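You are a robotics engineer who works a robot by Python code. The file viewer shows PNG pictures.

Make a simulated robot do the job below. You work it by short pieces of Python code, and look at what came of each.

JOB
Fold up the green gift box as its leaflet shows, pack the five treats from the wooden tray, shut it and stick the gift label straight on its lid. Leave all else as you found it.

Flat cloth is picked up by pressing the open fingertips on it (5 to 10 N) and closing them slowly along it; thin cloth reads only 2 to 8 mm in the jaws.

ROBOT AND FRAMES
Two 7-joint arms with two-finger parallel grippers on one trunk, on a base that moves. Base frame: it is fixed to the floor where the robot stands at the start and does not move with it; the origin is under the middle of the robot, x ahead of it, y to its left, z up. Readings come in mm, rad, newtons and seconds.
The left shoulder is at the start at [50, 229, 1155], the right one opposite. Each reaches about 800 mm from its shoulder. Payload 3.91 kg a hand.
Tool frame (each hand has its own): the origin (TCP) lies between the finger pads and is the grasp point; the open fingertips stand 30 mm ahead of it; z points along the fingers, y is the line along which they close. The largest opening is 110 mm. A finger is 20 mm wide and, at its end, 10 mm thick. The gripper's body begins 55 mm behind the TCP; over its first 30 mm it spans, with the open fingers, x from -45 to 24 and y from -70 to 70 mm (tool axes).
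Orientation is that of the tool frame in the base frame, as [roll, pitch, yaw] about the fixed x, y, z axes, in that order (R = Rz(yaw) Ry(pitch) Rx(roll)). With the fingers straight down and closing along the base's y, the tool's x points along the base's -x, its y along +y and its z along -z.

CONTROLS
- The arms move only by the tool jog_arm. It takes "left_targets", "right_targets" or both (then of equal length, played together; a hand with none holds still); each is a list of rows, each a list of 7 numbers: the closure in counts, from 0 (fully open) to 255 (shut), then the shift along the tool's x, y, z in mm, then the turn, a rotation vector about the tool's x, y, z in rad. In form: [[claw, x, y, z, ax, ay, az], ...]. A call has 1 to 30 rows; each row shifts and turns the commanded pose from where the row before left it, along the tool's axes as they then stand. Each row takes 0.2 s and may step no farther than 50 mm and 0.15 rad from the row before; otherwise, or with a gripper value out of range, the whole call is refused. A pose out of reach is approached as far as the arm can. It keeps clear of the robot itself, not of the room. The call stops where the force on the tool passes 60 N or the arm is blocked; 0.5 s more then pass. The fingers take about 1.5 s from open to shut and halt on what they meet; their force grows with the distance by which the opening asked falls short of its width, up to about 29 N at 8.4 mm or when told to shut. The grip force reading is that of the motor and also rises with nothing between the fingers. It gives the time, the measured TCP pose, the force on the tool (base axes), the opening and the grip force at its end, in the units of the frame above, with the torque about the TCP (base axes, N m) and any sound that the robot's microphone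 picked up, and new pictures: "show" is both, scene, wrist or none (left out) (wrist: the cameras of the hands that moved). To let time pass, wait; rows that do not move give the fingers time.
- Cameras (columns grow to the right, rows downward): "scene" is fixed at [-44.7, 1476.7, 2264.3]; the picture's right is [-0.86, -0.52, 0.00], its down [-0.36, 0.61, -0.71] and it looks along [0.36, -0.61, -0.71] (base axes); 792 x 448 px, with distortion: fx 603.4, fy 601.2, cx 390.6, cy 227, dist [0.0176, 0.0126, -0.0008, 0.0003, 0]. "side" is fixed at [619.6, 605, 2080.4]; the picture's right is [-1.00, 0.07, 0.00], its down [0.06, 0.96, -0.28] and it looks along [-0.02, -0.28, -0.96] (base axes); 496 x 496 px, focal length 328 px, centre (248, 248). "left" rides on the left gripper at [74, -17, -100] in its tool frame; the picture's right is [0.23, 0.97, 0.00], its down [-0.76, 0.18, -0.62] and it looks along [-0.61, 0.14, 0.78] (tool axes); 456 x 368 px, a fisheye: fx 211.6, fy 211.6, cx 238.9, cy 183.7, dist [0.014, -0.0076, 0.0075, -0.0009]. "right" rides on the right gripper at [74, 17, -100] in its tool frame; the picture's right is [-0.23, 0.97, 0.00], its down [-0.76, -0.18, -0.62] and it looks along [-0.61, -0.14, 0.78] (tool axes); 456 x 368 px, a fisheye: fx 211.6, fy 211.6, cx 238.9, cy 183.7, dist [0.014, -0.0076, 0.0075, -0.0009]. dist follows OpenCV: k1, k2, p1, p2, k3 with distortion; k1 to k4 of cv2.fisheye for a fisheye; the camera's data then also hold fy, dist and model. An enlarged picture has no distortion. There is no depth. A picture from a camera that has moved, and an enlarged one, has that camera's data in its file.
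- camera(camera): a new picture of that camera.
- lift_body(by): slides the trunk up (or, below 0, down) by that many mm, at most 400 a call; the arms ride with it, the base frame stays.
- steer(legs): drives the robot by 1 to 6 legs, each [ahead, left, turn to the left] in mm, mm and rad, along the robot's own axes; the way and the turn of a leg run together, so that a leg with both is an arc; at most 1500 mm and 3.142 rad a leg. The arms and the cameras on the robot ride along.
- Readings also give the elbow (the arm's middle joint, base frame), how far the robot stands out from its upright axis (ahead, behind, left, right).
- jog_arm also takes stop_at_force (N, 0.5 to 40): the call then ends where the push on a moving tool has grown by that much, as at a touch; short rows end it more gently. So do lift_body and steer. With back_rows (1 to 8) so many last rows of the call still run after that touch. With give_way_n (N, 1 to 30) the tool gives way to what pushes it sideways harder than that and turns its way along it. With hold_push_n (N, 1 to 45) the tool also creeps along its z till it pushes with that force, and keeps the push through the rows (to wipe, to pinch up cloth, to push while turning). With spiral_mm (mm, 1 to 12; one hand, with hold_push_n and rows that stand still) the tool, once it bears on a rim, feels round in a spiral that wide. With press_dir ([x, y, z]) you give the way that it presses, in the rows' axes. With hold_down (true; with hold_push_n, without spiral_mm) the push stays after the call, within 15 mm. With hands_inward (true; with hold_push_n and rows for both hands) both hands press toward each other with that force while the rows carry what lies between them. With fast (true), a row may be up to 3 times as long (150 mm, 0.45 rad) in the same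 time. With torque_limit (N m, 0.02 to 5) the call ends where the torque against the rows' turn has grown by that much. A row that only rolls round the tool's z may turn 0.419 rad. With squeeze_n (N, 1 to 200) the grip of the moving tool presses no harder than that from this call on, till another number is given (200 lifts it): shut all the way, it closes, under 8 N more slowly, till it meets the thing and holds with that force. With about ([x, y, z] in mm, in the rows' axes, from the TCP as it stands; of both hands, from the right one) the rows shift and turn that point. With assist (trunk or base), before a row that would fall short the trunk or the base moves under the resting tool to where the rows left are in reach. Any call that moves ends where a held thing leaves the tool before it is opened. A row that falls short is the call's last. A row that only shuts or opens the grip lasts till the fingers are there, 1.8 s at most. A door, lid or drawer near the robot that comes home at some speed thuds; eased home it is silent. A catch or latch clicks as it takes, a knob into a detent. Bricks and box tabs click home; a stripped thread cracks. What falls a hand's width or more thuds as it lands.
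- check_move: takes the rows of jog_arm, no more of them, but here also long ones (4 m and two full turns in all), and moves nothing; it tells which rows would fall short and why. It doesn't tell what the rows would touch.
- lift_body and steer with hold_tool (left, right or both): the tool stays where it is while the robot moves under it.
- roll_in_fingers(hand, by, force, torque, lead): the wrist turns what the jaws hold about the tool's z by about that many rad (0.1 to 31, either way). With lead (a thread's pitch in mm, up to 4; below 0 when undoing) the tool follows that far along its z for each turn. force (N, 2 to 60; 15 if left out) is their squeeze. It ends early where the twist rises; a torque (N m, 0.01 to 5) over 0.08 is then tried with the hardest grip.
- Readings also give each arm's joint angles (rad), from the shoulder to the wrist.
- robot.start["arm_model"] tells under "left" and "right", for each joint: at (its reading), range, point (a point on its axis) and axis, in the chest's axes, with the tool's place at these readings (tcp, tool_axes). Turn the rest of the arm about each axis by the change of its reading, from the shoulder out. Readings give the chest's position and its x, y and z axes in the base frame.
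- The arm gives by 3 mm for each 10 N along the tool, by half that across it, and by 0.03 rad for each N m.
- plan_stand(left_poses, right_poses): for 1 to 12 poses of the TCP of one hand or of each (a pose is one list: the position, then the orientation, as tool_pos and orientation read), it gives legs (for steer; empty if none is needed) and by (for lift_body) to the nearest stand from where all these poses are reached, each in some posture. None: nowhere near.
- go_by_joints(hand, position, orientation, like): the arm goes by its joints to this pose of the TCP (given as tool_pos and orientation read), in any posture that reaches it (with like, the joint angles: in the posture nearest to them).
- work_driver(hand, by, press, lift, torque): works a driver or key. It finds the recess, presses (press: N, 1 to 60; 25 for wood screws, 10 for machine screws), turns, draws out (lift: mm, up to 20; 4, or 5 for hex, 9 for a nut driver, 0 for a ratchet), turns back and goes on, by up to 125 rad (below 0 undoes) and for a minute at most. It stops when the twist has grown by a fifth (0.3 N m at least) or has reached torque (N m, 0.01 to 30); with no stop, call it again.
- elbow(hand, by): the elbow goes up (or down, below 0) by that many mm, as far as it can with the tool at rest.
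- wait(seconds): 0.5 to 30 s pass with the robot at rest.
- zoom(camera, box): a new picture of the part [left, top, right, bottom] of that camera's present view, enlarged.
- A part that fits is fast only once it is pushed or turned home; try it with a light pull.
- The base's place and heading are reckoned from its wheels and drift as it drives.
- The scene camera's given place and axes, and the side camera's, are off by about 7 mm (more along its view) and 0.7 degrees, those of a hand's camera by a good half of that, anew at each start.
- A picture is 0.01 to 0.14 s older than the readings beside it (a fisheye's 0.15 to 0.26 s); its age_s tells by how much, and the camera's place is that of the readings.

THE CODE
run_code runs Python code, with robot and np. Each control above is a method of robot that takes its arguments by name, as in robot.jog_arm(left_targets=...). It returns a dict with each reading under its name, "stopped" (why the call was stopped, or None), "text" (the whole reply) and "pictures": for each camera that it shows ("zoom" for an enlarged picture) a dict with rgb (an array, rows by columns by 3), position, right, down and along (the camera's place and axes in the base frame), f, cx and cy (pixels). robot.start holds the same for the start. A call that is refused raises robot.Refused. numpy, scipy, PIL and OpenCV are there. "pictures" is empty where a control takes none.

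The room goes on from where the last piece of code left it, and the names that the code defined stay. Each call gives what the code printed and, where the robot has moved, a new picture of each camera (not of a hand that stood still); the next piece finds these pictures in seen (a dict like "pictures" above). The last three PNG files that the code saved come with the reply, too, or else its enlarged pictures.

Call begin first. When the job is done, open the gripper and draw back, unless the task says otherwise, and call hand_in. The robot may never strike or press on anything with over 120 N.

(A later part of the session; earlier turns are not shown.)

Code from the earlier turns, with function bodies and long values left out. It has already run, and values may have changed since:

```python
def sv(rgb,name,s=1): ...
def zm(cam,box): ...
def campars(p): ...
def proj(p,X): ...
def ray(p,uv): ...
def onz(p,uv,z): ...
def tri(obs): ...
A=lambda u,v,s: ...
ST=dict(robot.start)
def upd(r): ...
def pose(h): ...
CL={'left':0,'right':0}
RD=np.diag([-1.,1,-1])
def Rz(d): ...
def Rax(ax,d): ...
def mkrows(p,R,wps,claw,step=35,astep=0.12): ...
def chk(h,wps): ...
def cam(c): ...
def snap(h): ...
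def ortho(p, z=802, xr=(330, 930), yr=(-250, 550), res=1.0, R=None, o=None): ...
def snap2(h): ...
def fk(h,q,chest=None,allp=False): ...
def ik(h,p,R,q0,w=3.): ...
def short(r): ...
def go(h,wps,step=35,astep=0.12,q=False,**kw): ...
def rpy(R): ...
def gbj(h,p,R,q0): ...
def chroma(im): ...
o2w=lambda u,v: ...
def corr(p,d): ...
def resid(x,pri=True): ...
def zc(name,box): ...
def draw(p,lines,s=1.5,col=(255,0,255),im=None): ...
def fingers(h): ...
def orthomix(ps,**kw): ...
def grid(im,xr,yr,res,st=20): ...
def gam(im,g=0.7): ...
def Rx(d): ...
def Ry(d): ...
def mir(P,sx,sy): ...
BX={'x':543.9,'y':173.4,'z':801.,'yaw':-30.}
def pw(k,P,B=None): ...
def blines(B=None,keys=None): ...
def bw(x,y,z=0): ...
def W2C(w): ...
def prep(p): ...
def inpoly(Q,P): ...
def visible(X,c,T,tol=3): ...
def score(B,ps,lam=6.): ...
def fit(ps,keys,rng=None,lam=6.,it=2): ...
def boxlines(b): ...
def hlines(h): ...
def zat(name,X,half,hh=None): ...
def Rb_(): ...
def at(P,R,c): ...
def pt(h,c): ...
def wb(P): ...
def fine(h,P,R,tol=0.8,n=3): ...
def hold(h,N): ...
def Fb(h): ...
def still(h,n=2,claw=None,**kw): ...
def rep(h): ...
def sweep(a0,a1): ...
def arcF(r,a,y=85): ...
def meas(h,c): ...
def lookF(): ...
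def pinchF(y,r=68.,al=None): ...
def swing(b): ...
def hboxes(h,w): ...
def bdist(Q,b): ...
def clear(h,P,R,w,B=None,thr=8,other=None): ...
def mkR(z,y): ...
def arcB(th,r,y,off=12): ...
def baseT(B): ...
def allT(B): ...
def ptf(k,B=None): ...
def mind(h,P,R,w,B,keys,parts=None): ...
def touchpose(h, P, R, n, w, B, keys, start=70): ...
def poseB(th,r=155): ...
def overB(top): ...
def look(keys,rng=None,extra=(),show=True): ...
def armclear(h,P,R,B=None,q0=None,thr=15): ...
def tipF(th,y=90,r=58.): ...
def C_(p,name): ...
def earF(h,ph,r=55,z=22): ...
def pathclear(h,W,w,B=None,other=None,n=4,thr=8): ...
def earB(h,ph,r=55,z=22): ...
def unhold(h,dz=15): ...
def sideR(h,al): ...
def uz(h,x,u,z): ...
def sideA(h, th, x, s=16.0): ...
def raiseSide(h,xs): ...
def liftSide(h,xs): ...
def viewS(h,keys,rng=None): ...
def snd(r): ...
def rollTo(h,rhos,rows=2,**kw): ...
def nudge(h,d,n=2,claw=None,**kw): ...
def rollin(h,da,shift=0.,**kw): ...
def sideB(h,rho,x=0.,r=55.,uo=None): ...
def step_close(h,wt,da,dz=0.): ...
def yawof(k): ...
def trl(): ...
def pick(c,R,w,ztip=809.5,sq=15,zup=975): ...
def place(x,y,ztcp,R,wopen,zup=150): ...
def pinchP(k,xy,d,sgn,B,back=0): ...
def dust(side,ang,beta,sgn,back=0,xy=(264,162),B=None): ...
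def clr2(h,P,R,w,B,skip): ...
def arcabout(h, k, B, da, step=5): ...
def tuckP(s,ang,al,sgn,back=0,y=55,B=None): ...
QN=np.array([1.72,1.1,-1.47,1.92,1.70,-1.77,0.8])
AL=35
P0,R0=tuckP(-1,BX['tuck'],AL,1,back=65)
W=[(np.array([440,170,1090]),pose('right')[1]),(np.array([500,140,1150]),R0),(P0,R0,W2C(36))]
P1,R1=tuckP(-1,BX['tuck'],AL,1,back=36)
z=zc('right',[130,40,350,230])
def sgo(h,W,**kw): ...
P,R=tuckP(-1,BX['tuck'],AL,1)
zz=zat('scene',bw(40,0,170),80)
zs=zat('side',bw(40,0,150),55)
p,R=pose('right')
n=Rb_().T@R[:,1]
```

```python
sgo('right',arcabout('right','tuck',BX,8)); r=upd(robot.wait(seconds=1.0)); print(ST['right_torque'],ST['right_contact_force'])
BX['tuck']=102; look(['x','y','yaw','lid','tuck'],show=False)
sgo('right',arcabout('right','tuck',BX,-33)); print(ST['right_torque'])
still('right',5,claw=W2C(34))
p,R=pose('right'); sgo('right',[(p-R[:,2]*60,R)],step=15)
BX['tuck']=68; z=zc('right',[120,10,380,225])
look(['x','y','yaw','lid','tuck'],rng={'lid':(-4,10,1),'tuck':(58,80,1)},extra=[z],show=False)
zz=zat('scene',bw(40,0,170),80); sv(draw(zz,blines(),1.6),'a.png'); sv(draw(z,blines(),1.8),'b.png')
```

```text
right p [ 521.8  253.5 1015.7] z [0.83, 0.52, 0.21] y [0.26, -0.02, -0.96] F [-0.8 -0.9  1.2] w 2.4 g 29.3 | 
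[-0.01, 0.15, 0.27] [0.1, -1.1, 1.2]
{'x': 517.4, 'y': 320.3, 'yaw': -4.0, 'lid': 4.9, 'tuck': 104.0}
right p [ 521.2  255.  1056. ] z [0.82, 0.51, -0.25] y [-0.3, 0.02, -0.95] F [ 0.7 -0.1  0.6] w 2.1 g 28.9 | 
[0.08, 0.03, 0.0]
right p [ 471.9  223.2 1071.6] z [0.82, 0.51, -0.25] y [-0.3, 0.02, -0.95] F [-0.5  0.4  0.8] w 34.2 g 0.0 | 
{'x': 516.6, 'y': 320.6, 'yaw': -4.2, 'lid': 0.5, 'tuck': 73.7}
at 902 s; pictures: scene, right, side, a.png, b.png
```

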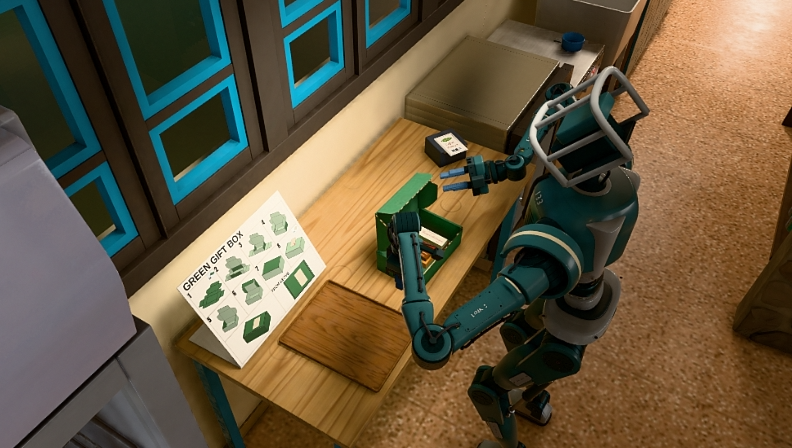

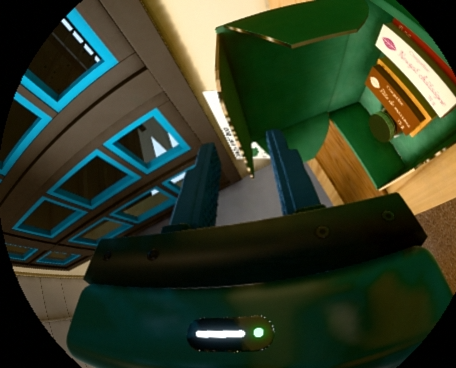

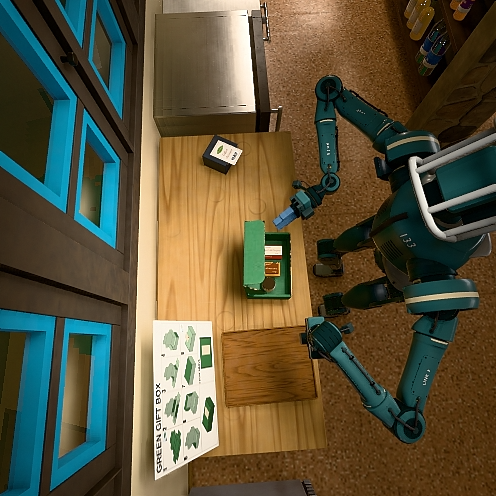

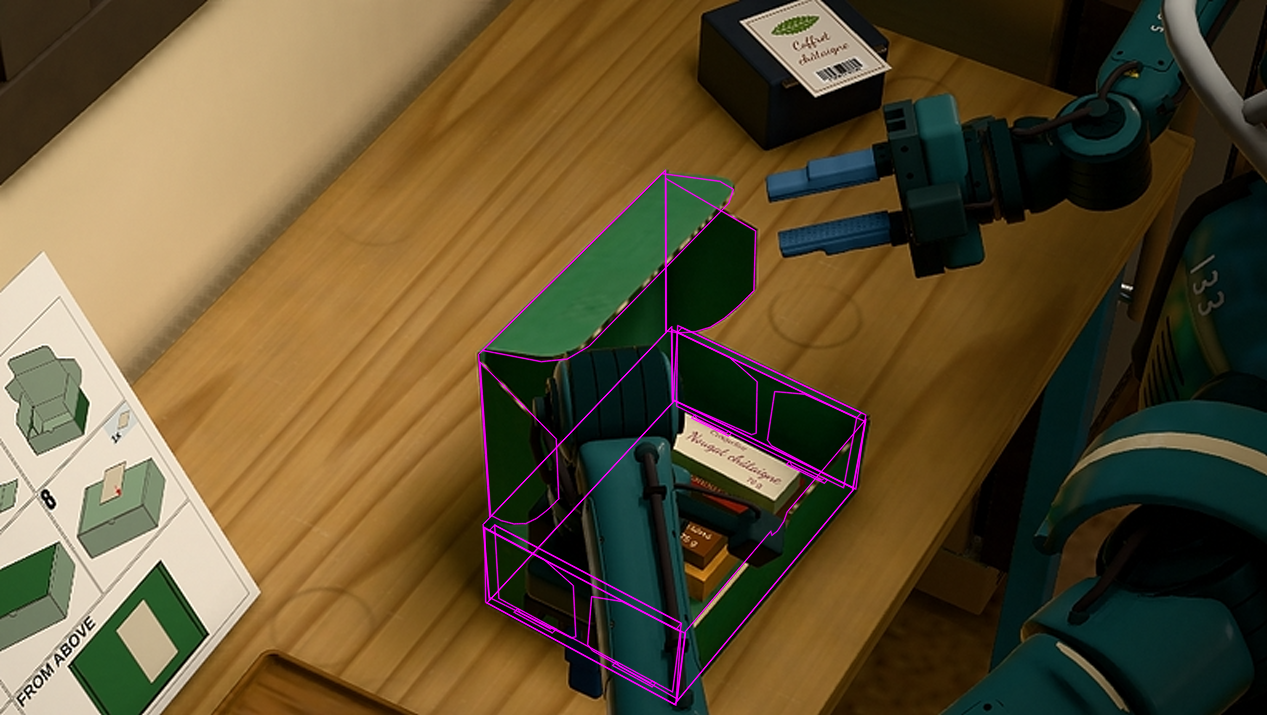

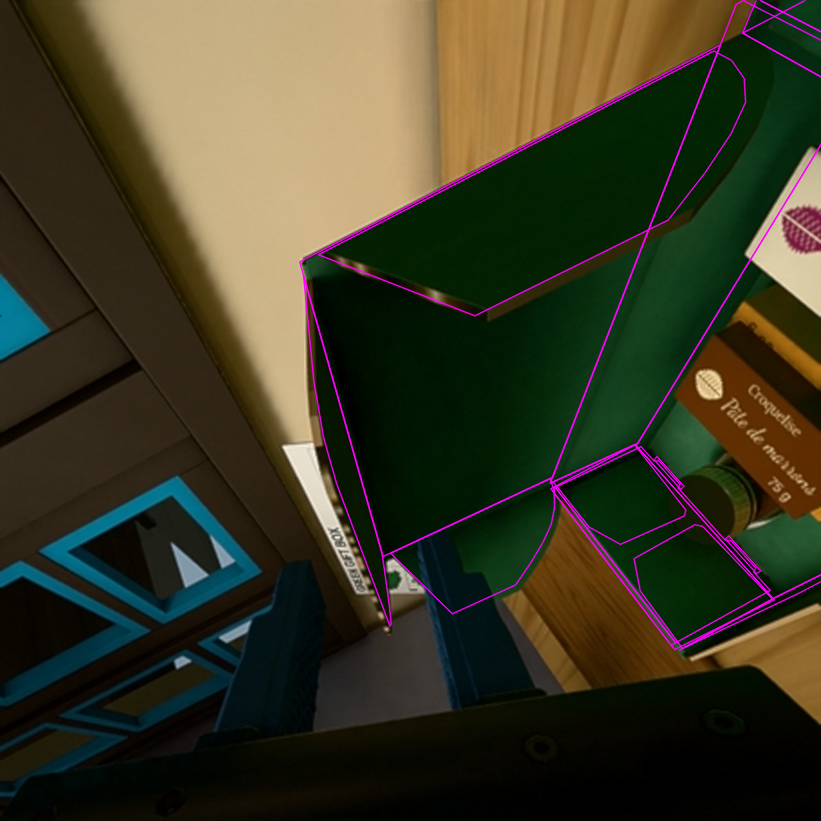

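```python
def Be(e,phi,B=None):
    B=dict(B or BX); B['lid']=180-e-B['B']; B['tuck']=phi; return B
def elev(B=None):
    B=B or BX; return 180-B['B']-B['lid']
def rear(e,b,w,y=50,off=0,tilt=0):
    B=Be(e,BX['tuck']); c=pw('lid',[(312.5-b,y,-1.4-off)],B)[0]
    R=Rb_()@Ry(-tilt)@Rz(90)@RD   # tool y = -x (toward the robot)
    return c+R[:,1]*w/2-R[:,2]*30,R
def strad(e,phi,w,y=50,ratio=1.0,off=0):
    B=Be(e,phi)
    f=lambda b:(pw('lid',[(312.5-b,y,-1.4-off)],B)[0],pw('tuck',[(312.5+b*ratio,y,-1.4-off)],B)[0])
    b=40
    for _ in range(20):
        Pr,Pf=f(b); b*=w/np.linalg.norm(Pr-Pf)
    Pr,Pf=f(b); yv=(Pf-Pr)/w; xv=Rb_()@np.array([0,-1,0.]); zv=np.cross(xv,yv); R=mkR(zv,yv)
    return (Pr+Pf)/2-R[:,2]*30,R,b
print('elev',elev())
for e in (93,80,65,50,36):
    P,R=rear(e,35,105); print(e,wb(P).round(0),clear('right',P,R,105,Be(e,73)),armclear('right',P,R,Be(e,73),QN))
for e,phi in ((52,73),(42,85),(34,102),(27,103),(19,101)):
    P,R,b=strad(e,phi,58); B=Be(e,phi); print(e,phi,wb(P).round(0),(Rb_().T@R[:,2]).round(2),round(b),'tip',wb(pw('tuck',[(384.5,0,-1.4)],B)[0]).round(1),clear('right',P,R,58,B),armclear('right',P,R,B,QN))
print('front top',wb(pw('F',[(-157.2,50,1.4)])[0]))
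RH=Rb_()@mkR((0,-np.cos(np.radians(6)),-np.sin(np.radians(6))),(-1,0,0)); print(RH.round(2))
PH,_=at(bw(-64,119.5,82.5),RH,(-10,0,30))
for e,phi in ((93,73),(60,73),(34,102),(19,101),(3,91)): print(clear('left',PH,RH,0,Be(e,phi)))
print(armclear('left',PH,RH,None,QN),ik('left',PH,RH,QN))
```

```text
elev 92.84282390496493
93 [ 39.  50. 230.] tip-/lid:-1 fin-/lid:-2 fin-/tuck:-2 
80 [ 12.  50. 228.] tip-/lid:0 fin-/lid:4 fin-/tuck:6 
65 [-18.  50. 219.] tip-/lid:0 
50 [-45.  50. 203.] tip-/lid:0 
36 [-65.  50. 182.] tip-/lid:0 
52 73 [ -9.  50. 212.] [-0.27 -0.   -0.96] 35 tip [-79.1   0.  177.5] tip-/lid:0 tip+/tuck:0 
42 85 [-31.  50. 189.] [ 0.01  0.   -1.  ] 38 tip [-84.7  -0.  135.5] tip-/lid:1 tip+/tuck:1 
34 102 [-43.  50. 163.] [ 0.29  0.   -0.96] 44 tip [-72.7   0.  100.3] tip-/lid:1 tip+/tuck:1 
27 103 [-52.  50. 146.] [ 0.41  0.   -0.91] 45 tip [-72.8   0.   80.7] tip-/lid:1 tip+/tuck:1 
19 101 [-61.  50. 128.] [ 0.52  0.   -0.85] 44 tip [-73.9  -0.   59.3] tip+/F:3 tip-/lid:2 tip+/tuck:1 
front top [-80.92  50.    79.6 ]
[[-0.01 -1.   -0.07]
 [-0.1   0.07 -0.99]
 [ 0.99  0.   -0.1 ]]
tip+/F:7 tip+/eFL:4 tip-/eFL:4 tip+/oL:1 tip-/oL:1 tip+/rL:1 tip-/rL:1 tip+/iL:2 tip-/iL:2
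tip+/F:7 tip+/eFL:4 tip-/eFL:4 tip+/oL:1 tip-/oL:1 tip+/rL:1 tip-/rL:1 tip+/iL:2 tip-/iL:2
tip+/F:7 tip+/eFL:4 tip-/eFL:4 tip+/dL:6 tip-/dL:-4 tip+/oL:1 tip-/oL:1 tip+/rL:1 tip-/rL:1 tip+/iL:2 tip-/iL:2
tip+/F:7 tip+/eFL:4 tip-/eFL:4 tip+/dL:7 tip-/dL:-1 tip+/oL:1 tip-/oL:1 tip+/rL:1 tip-/rL:1 tip+/iL:2 tip-/iL:2
tip+/F:7 tip+/lid:5 tip-/lid:5 tip+/eFL:4 tip-/eFL:4 tip+/dL:5 tip-/dL:5 tip+/oL:1 tip-/oL:1 tip+/rL:1 tip-/rL:1 tip+/iL:2 tip-/iL:2
 (array([ 0.76,  0.93, -1.36,  1.4 ,  2.86, -1.13,  1.05]), np.float64(0.0744138178168948))
at 902 s; pictures: none, as the robot has not moved
```

```python
Rv=Rb_()@Rz(90)@RD
p,R=pose('right')
W=[(p+[20,-50,50],R),(bw(-20,-130,360),Rv)]
pathclear('right',W,34); chk('right',W)
W2=[(PH+[-10,110,90],RH,255),(PH+[0,10,25],RH)]
pathclear('left',W2,10); chk('left',W2+[(PH,RH)])
```

```text
every row is in reach
every row is in reach
at 902 s; pictures: scene, side
```

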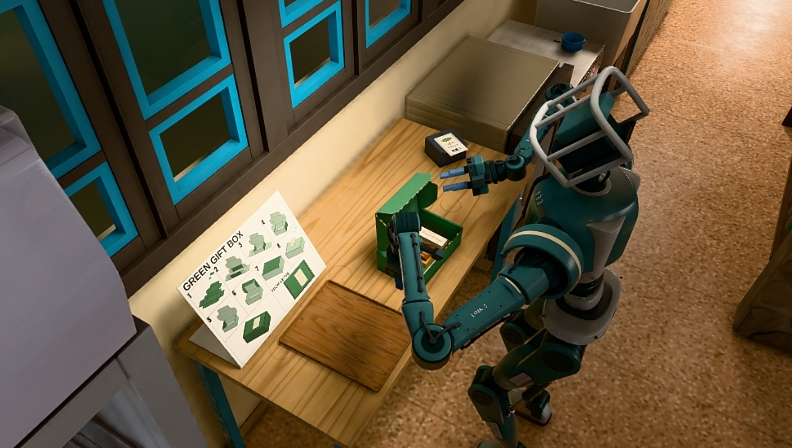

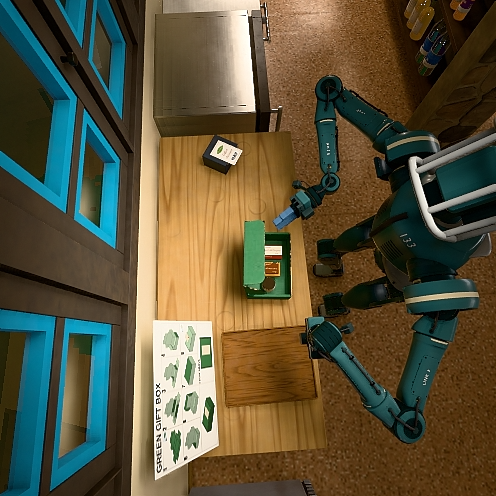

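```python
sgo('right',W); sgo('left',W2[:1]); print(ST['left_elbow'],ST['left_joint angles'])
sgo('left',[(PH+[0,4,14],RH)]); fine('left',PH+[0,0,10],RH); rep('left'); print(ST['left_elbow'],ST['left_joint angles'])
z=zc('left',[100,10,380,235]); sv(np.hstack([gam(z['rgb']),draw(z,blines(),1)]),'a.png',1.7)
zs=zat('side',bw(-60,120,85),22); sv(np.hstack([gam(zs['rgb']),draw(zs,blines(),1)]),'b.png',1.5)
```

```text
right p [ 488.5  192.  1159.5] z [0.0, 0.0, -1.0] y [-1.0, 0.07, -0.0] F [-0.3  0.3 -0.3] w 34.2 g 0.2 | 
left p [452.3 582.3 986.7] z [-0.08, -0.99, -0.11] y [-1.0, 0.08, 0.0] F [ 0.1 -0.5  0.5] w 0.2 g 0.0 | 
[183.2, 813.8, 1085.7] [0.436, 1.121, -0.71, 1.475, 2.674, -1.422, 1.333]
left p [463.8 478.6 909.6] z [-0.07, -0.99, -0.11] y [-1.0, 0.07, -0.0] F [ 0.3  0.9 -0.6] w 0.2 g 0.1 | 
left p [464.4 472.7 905.8] z [-0.08, -0.99, -0.11] y [-1.0, 0.08, -0.0] F [-0.3 -0.3  1.6] w 0.2 g 0.0 | 
[210.4, 753.6, 1018.9] [0.415, 0.819, -0.771, 1.429, 2.452, -1.241, 1.325]
at 913 s; pictures: scene, right, left, side, a.png, b.png
```

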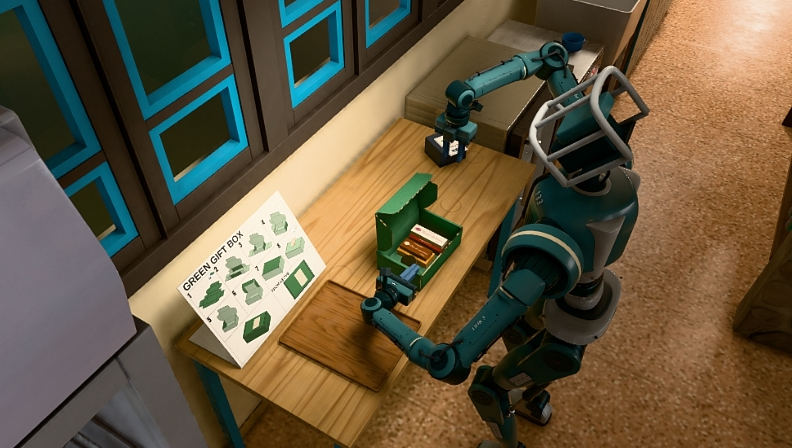

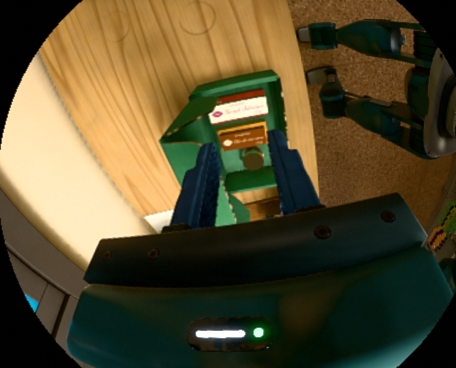

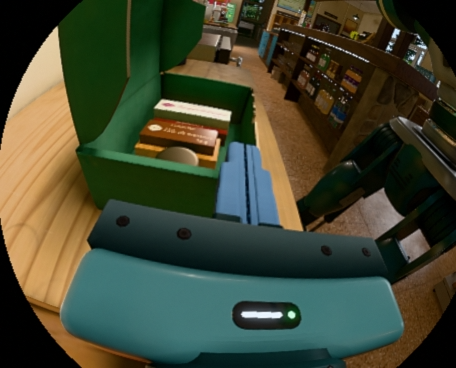

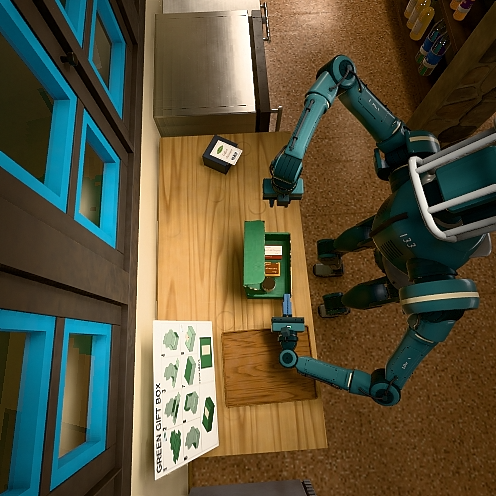

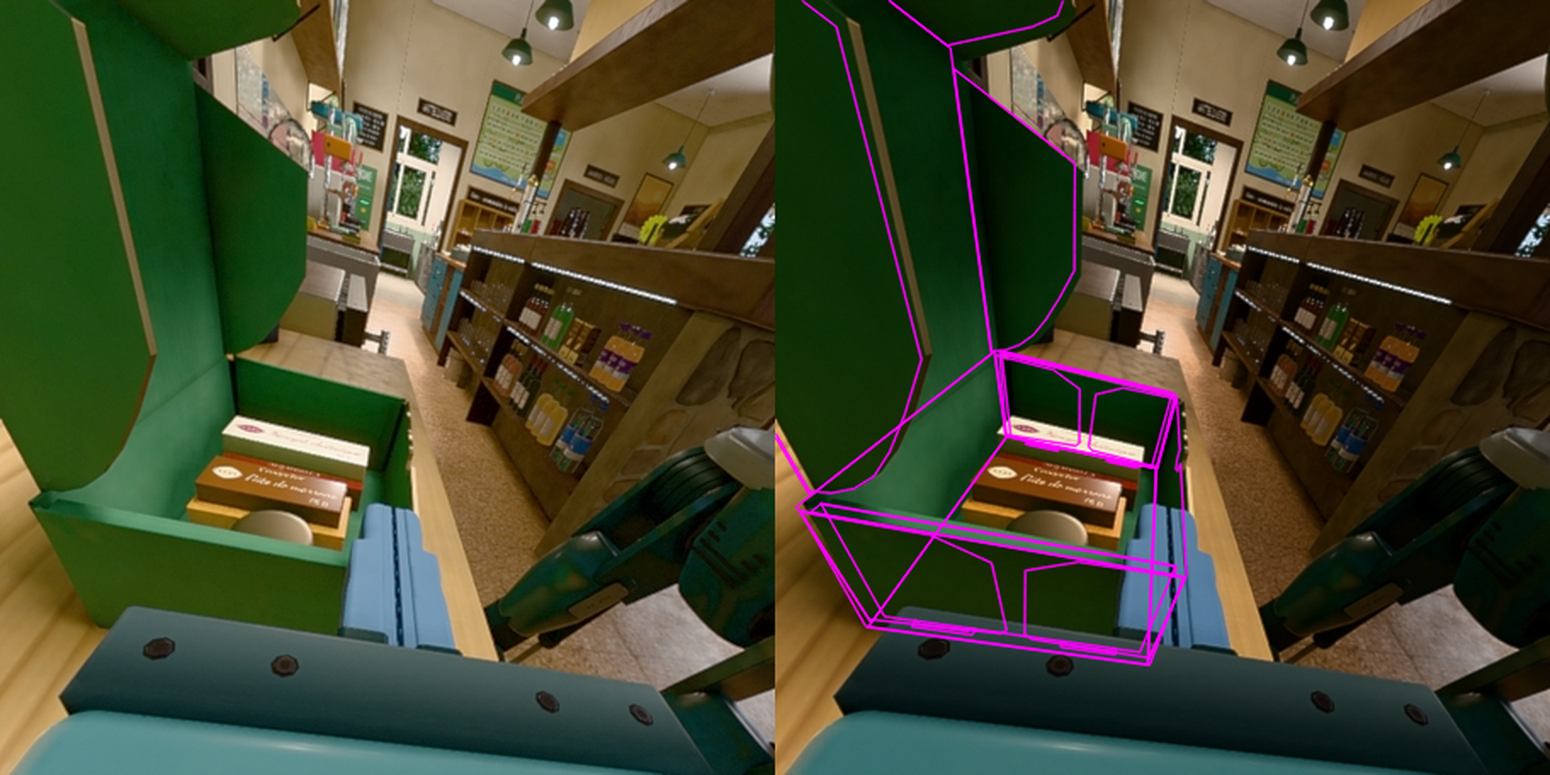

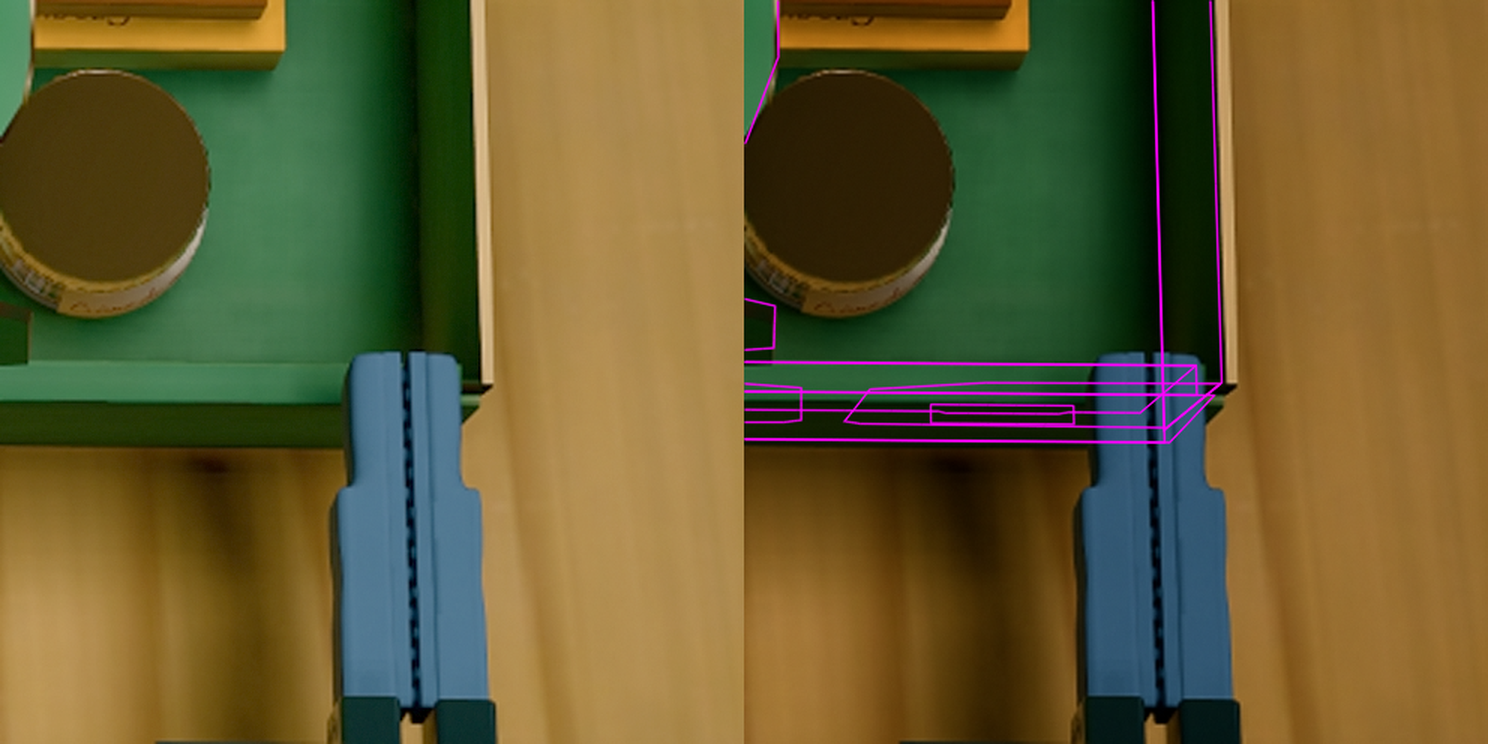

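```python
fit([z,zs],['x','y'])
p,R=pose('left')
r=go('left',[(p+[0,0,-18],R)],step=3,stop_at_force=4); print(wb(pt('left',(-10,0,30))))
nudge('left',(0,0,-2.5)); print(wb(pt('left',(-10,0,30))))
zs=zat('side',bw(-60,120,85),22); sv(np.hstack([gam(zs['rgb']),draw(zs,blines(),1)]),'b.png',1.5)
```

```text
{'x': 516.3, 'y': 321.8}
left p [463.8 472.8 895.4] z [-0.08, -0.99, -0.11] y [-1.0, 0.08, -0.0] F [ 0.2 -0.7  1.6] w 0.2 g 0.0 | stopped in row 6 (left hand): touch
[-63.52 118.04  82.17]
nudge [-63.05 147.29  95.  ] w 0.2 g 0.1 F [0.  0.  4.9] []
[-63.13 118.48  81.98]
at 916 s; pictures: scene, left, side, b.png
```

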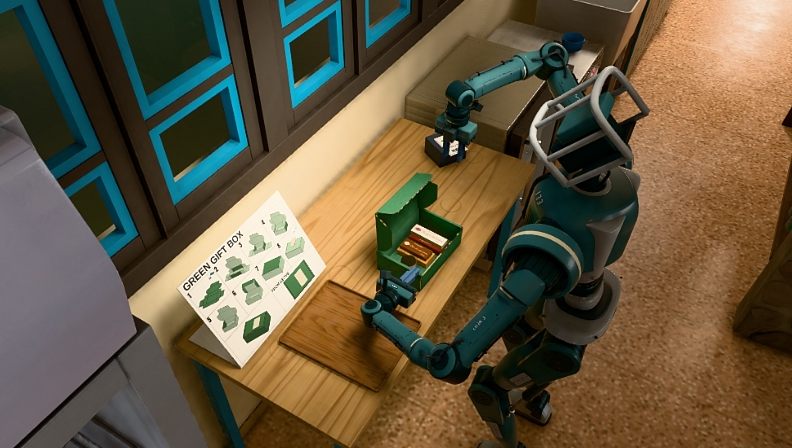

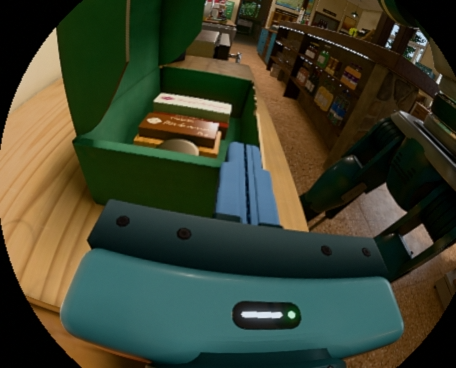

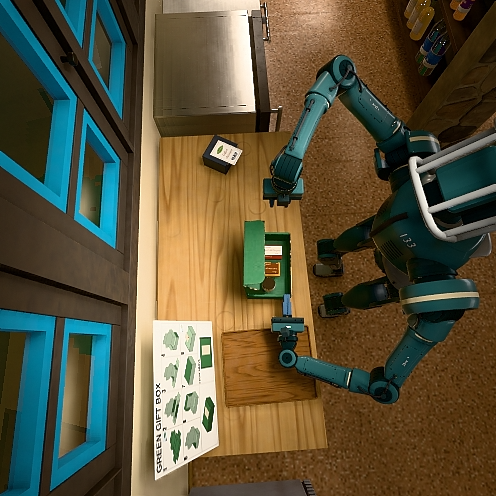

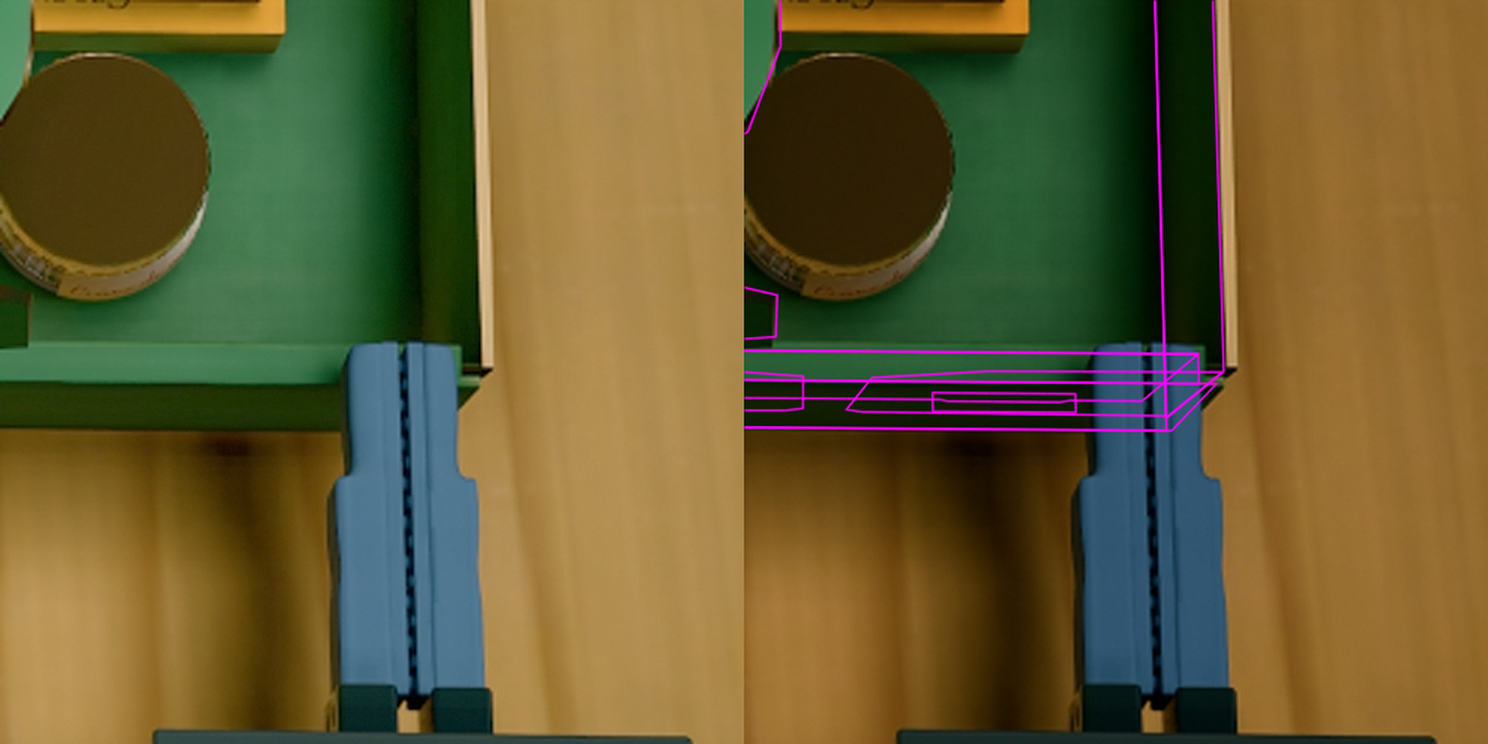

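```python
nudge('left',(0,0,-3))
P,R=rear(elev(),35,105,off=8)
W=[(P+[0,-100,125],R,W2C(105)),(P+[0,0,120],R),(P,R)]
pathclear('right',W,105,other=(*pose('left'),0))
sgo('right',W); print('L',Fb('left'))
W=[rear(e,35,105) for e in np.arange(90,69,-4)]
r=sgo('right',W,stop_at_force=5); print('L',Fb('left'),'R',Fb('right'))
def lk(keys=('lid','tuck'),rng=None,box=(60,0,380,240),s=1.7):
    z=zc('left',list(box)); zs,zz=look(list(keys),rng,extra=[z],show=False); print('elev',round(elev(),1))
    sv(np.hstack([gam(z['rgb']),draw(z,blines(keys=['lid','tuck','dL','dR','F','B']),1)]),'a.png',s); return z,zs,zz
BX.update(Be(70,73)); z,zs,zz=lk(('lid','tuck','B'))
```

```text
nudge [-63.18 147.68  94.8 ] w 0.2 g 0.1 F [ 0.39  1.53 10.1 ] []
 seg 2 0.75 tip-/lid:6 tip-/tuck:6
 seg 2 1.0 tip-/lid:7 fin-/lid:6 fin-/tuck:6
right p [ 565.2  370.2 1032. ] z [-0.0, -0.0, -1.0] y [-1.0, 0.08, 0.0] F [-0.1  0.5 -0.4] w 104.2 g 0.1 | 
L [0.91 1.27 9.1 ]
right p [ 512.3  371.8 1021.9] z [0.0, -0.0, -1.0] y [-1.0, 0.07, -0.0] F [1.7 0.8 1.7] w 104.3 g 0.8 | 
L [-0.14  3.2   9.1 ] R [1.64 0.92 1.7 ]
{'lid': 12.2, 'tuck': 68.5, 'B': 92.8}
elev 75.1
at 922 s; pictures: scene, right, side, a.png
```

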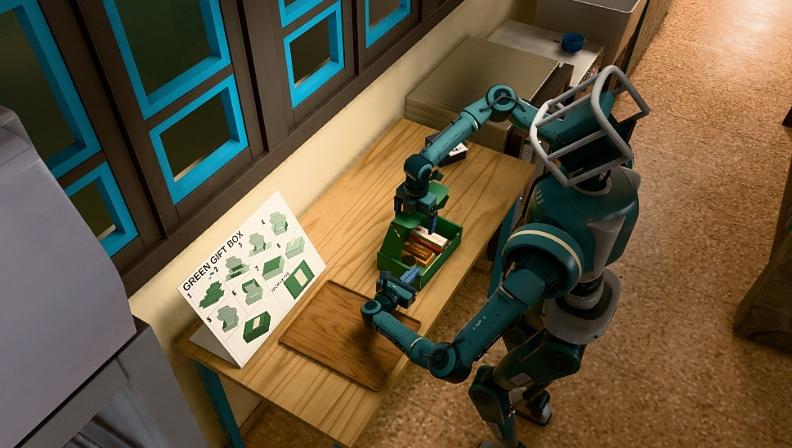

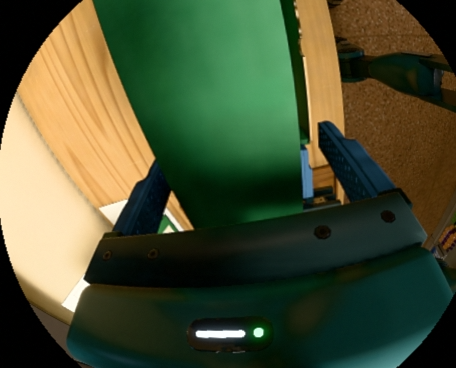

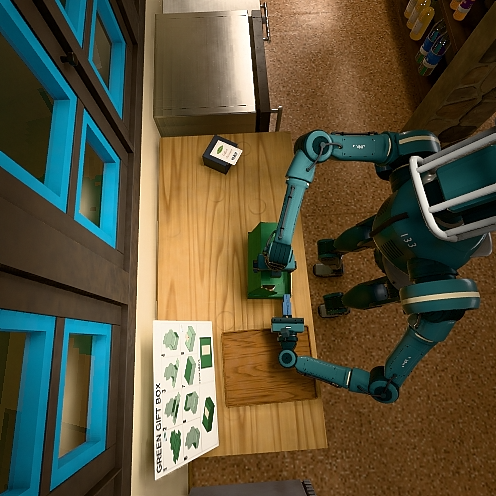

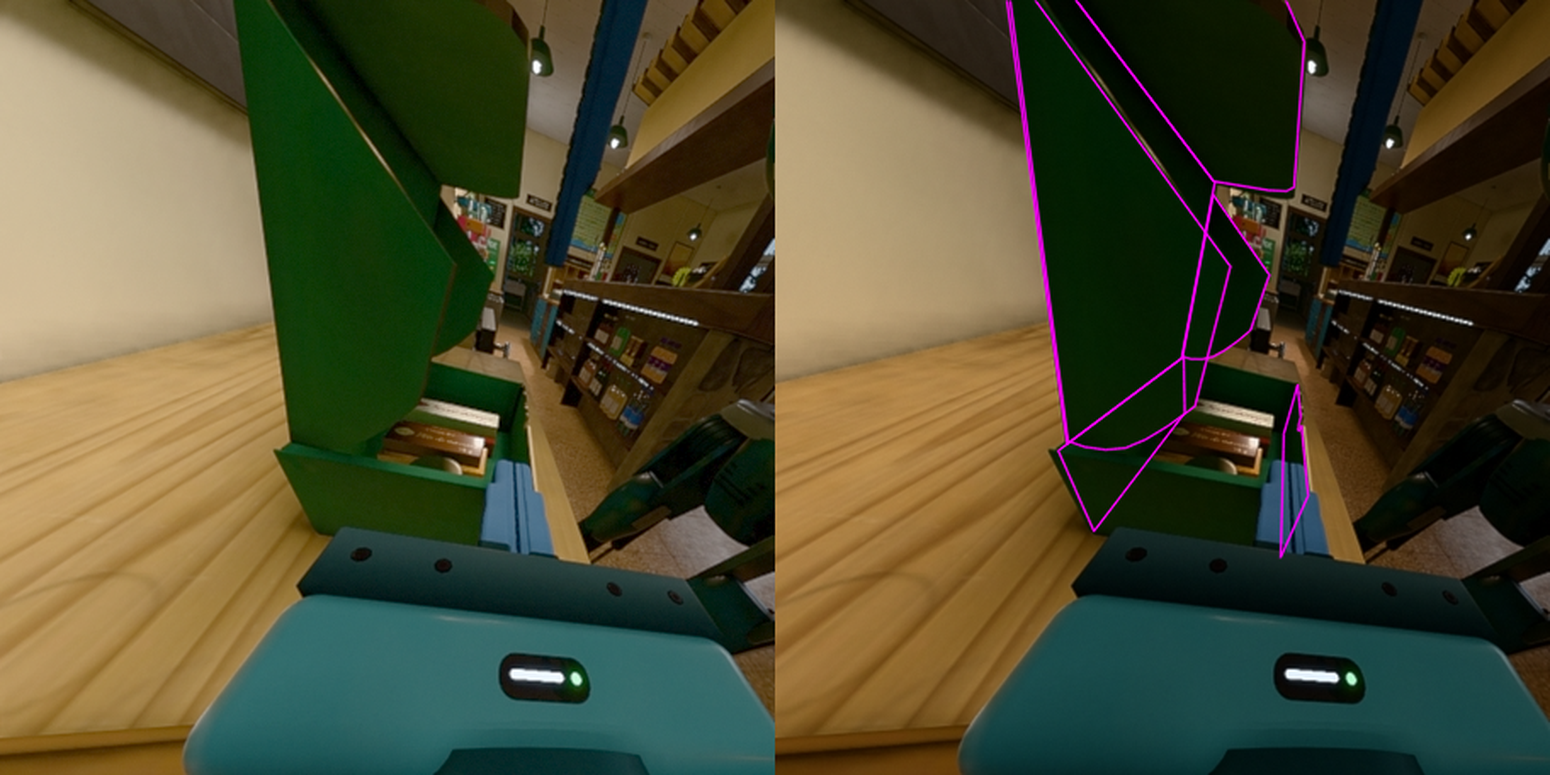

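```python
BX['B']=90; BX['tuck']=72
W=[rear(e,35,105) for e in np.arange(70,53,-4)]
r=sgo('right',W,stop_at_force=5); print('L',Fb('left'),'R',Fb('right'))
BX.update(Be(55,72)); BX['dL']=BX['dR']=85; z,zs,zz=lk(('lid','tuck','B','dL'))
sv(draw(zz,blines(keys=['lid','tuck','dL','dR','F','B']),1.6),'b.png')
```

```text
right p [ 496.6  372.  1018.8] z [0.0, 0.0, -1.0] y [-1.0, 0.08, -0.0] F [ 1.2 -1.   1.4] w 104.3 g 0.8 | stopped in row 4 (right hand): touch
L [0.54 0.84 0.7 ] R [ 1.27 -0.91  1.4 ]
{'lid': 18.5, 'tuck': 69.4, 'B': 94.1, 'dL': 93.0}
elev 67.5
at 924 s; pictures: scene, right, side, a.png, b.png
```

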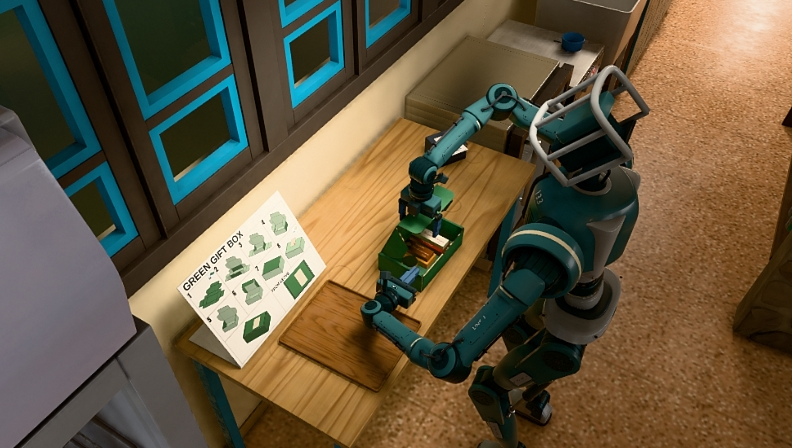

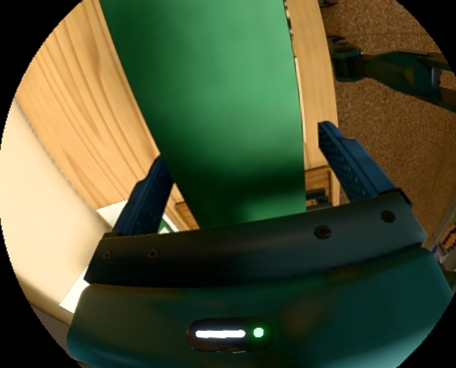

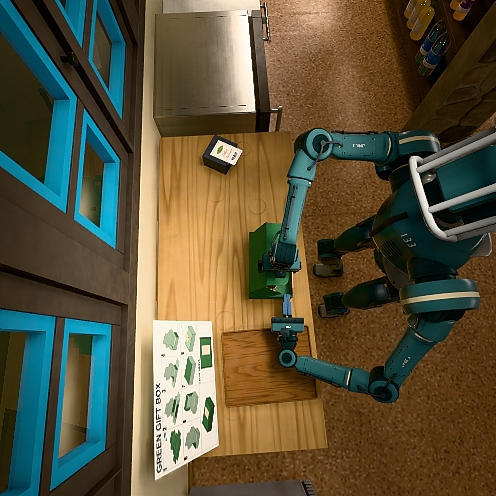

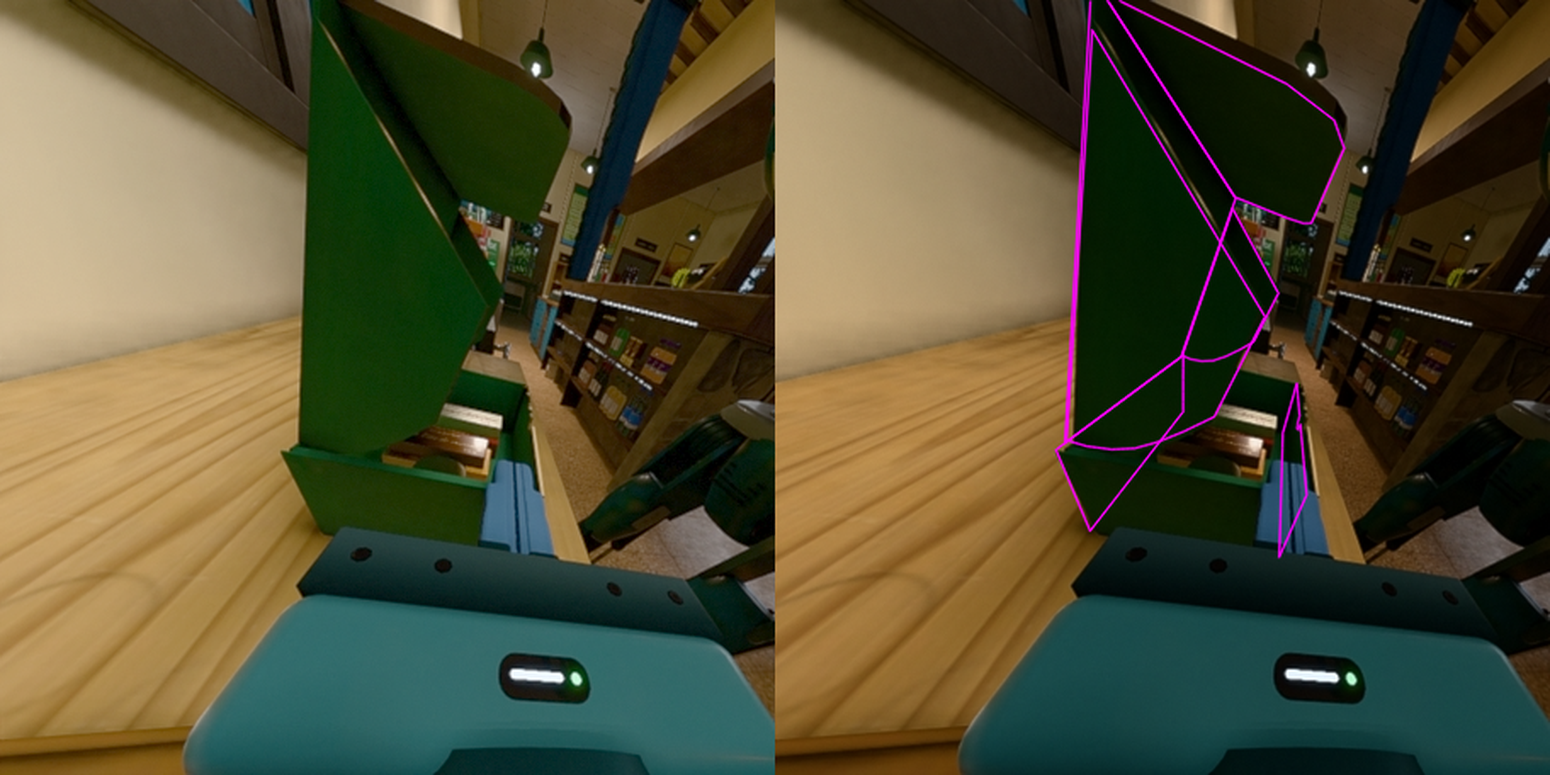

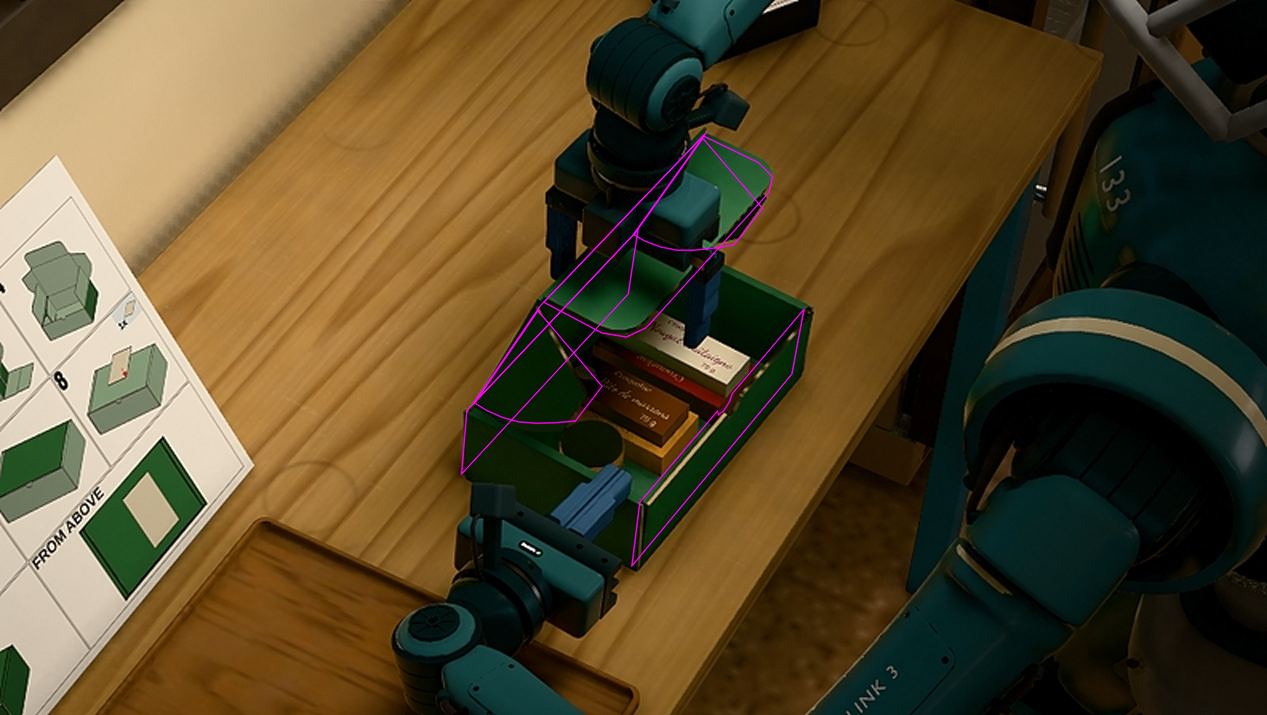

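```python
print(ST['text'][:1800])
BX['B']=90; BX['dL']=84; BX.update(Be(66,71)); z,zs,zz=lk(('x','yaw','lid','tuck'))
z1=zc('left',[60,110,170,200]); sv(gam(z1['rgb']),'a.png',2)
z2=zat('scene',bw(60,112,85),16); sv(gam(z2['rgb']),'b.png',1.5)
z3=zat('side',bw(45,112,95),16); sv(np.hstack([gam(z3['rgb']),draw(z3,blines(),1)]),'c.png',1.5)
```

```text
t: 923.6
left_tool_pos: [463.7, 472.5, 892.9]
left_orientation: [-3.08, -1.474, -1.71]
left_contact_force: [0.6, 0.8, 0.7]
left_torque: [0.0, 0.01, 0.01]
left_width: 0.2
left_grasp_force: 0.0
left_joint angles: [0.405, 0.787, -0.771, 1.375, 2.45, -1.267, 1.281]
left_elbow: [208.7, 749.1, 1012.0]
right_tool_pos: [496.6, 372.0, 1018.8]
right_orientation: [-3.138, 0.001, -1.648]
right_contact_force: [1.2, -1.0, 1.4]
right_torque: [-0.02, -0.13, -0.01]
right_width: 104.3
right_grasp_force: 0.8
right_joint angles: [1.876, -0.005, -1.979, 1.431, 1.948, -1.227, -0.185]
right_elbow: [403.8, 101.3, 1302.4]
right joints allow a turn about the tool's z of: [3.491, -2.793]
trunk travel left (down, up): [-437.0, 66.0]
robot x, y, heading: [54.4, 308.0, 0.001]
stands out: [510.0, 295.0, 510.0, 295.0]
chest position: [54.3, 309.9, 1216.5]
chest axes: [[1.0, 0.0002, 0.0], [-0.0002, 1.0, 0.0001], [0.0, -0.0001, 1.0]]
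stops so far: 1, the hardest at 76 N
stopped in row 4 (right hand): the force on the tool changed by as much as was asked; the commanded pose now lies on the row's line, as far along as the tool got
{'x': 510.5, 'yaw': -3.6, 'lid': 22.0, 'tuck': 70.5}
elev 68.0
at 924 s; pictures: a.png, b.png, c.png
```

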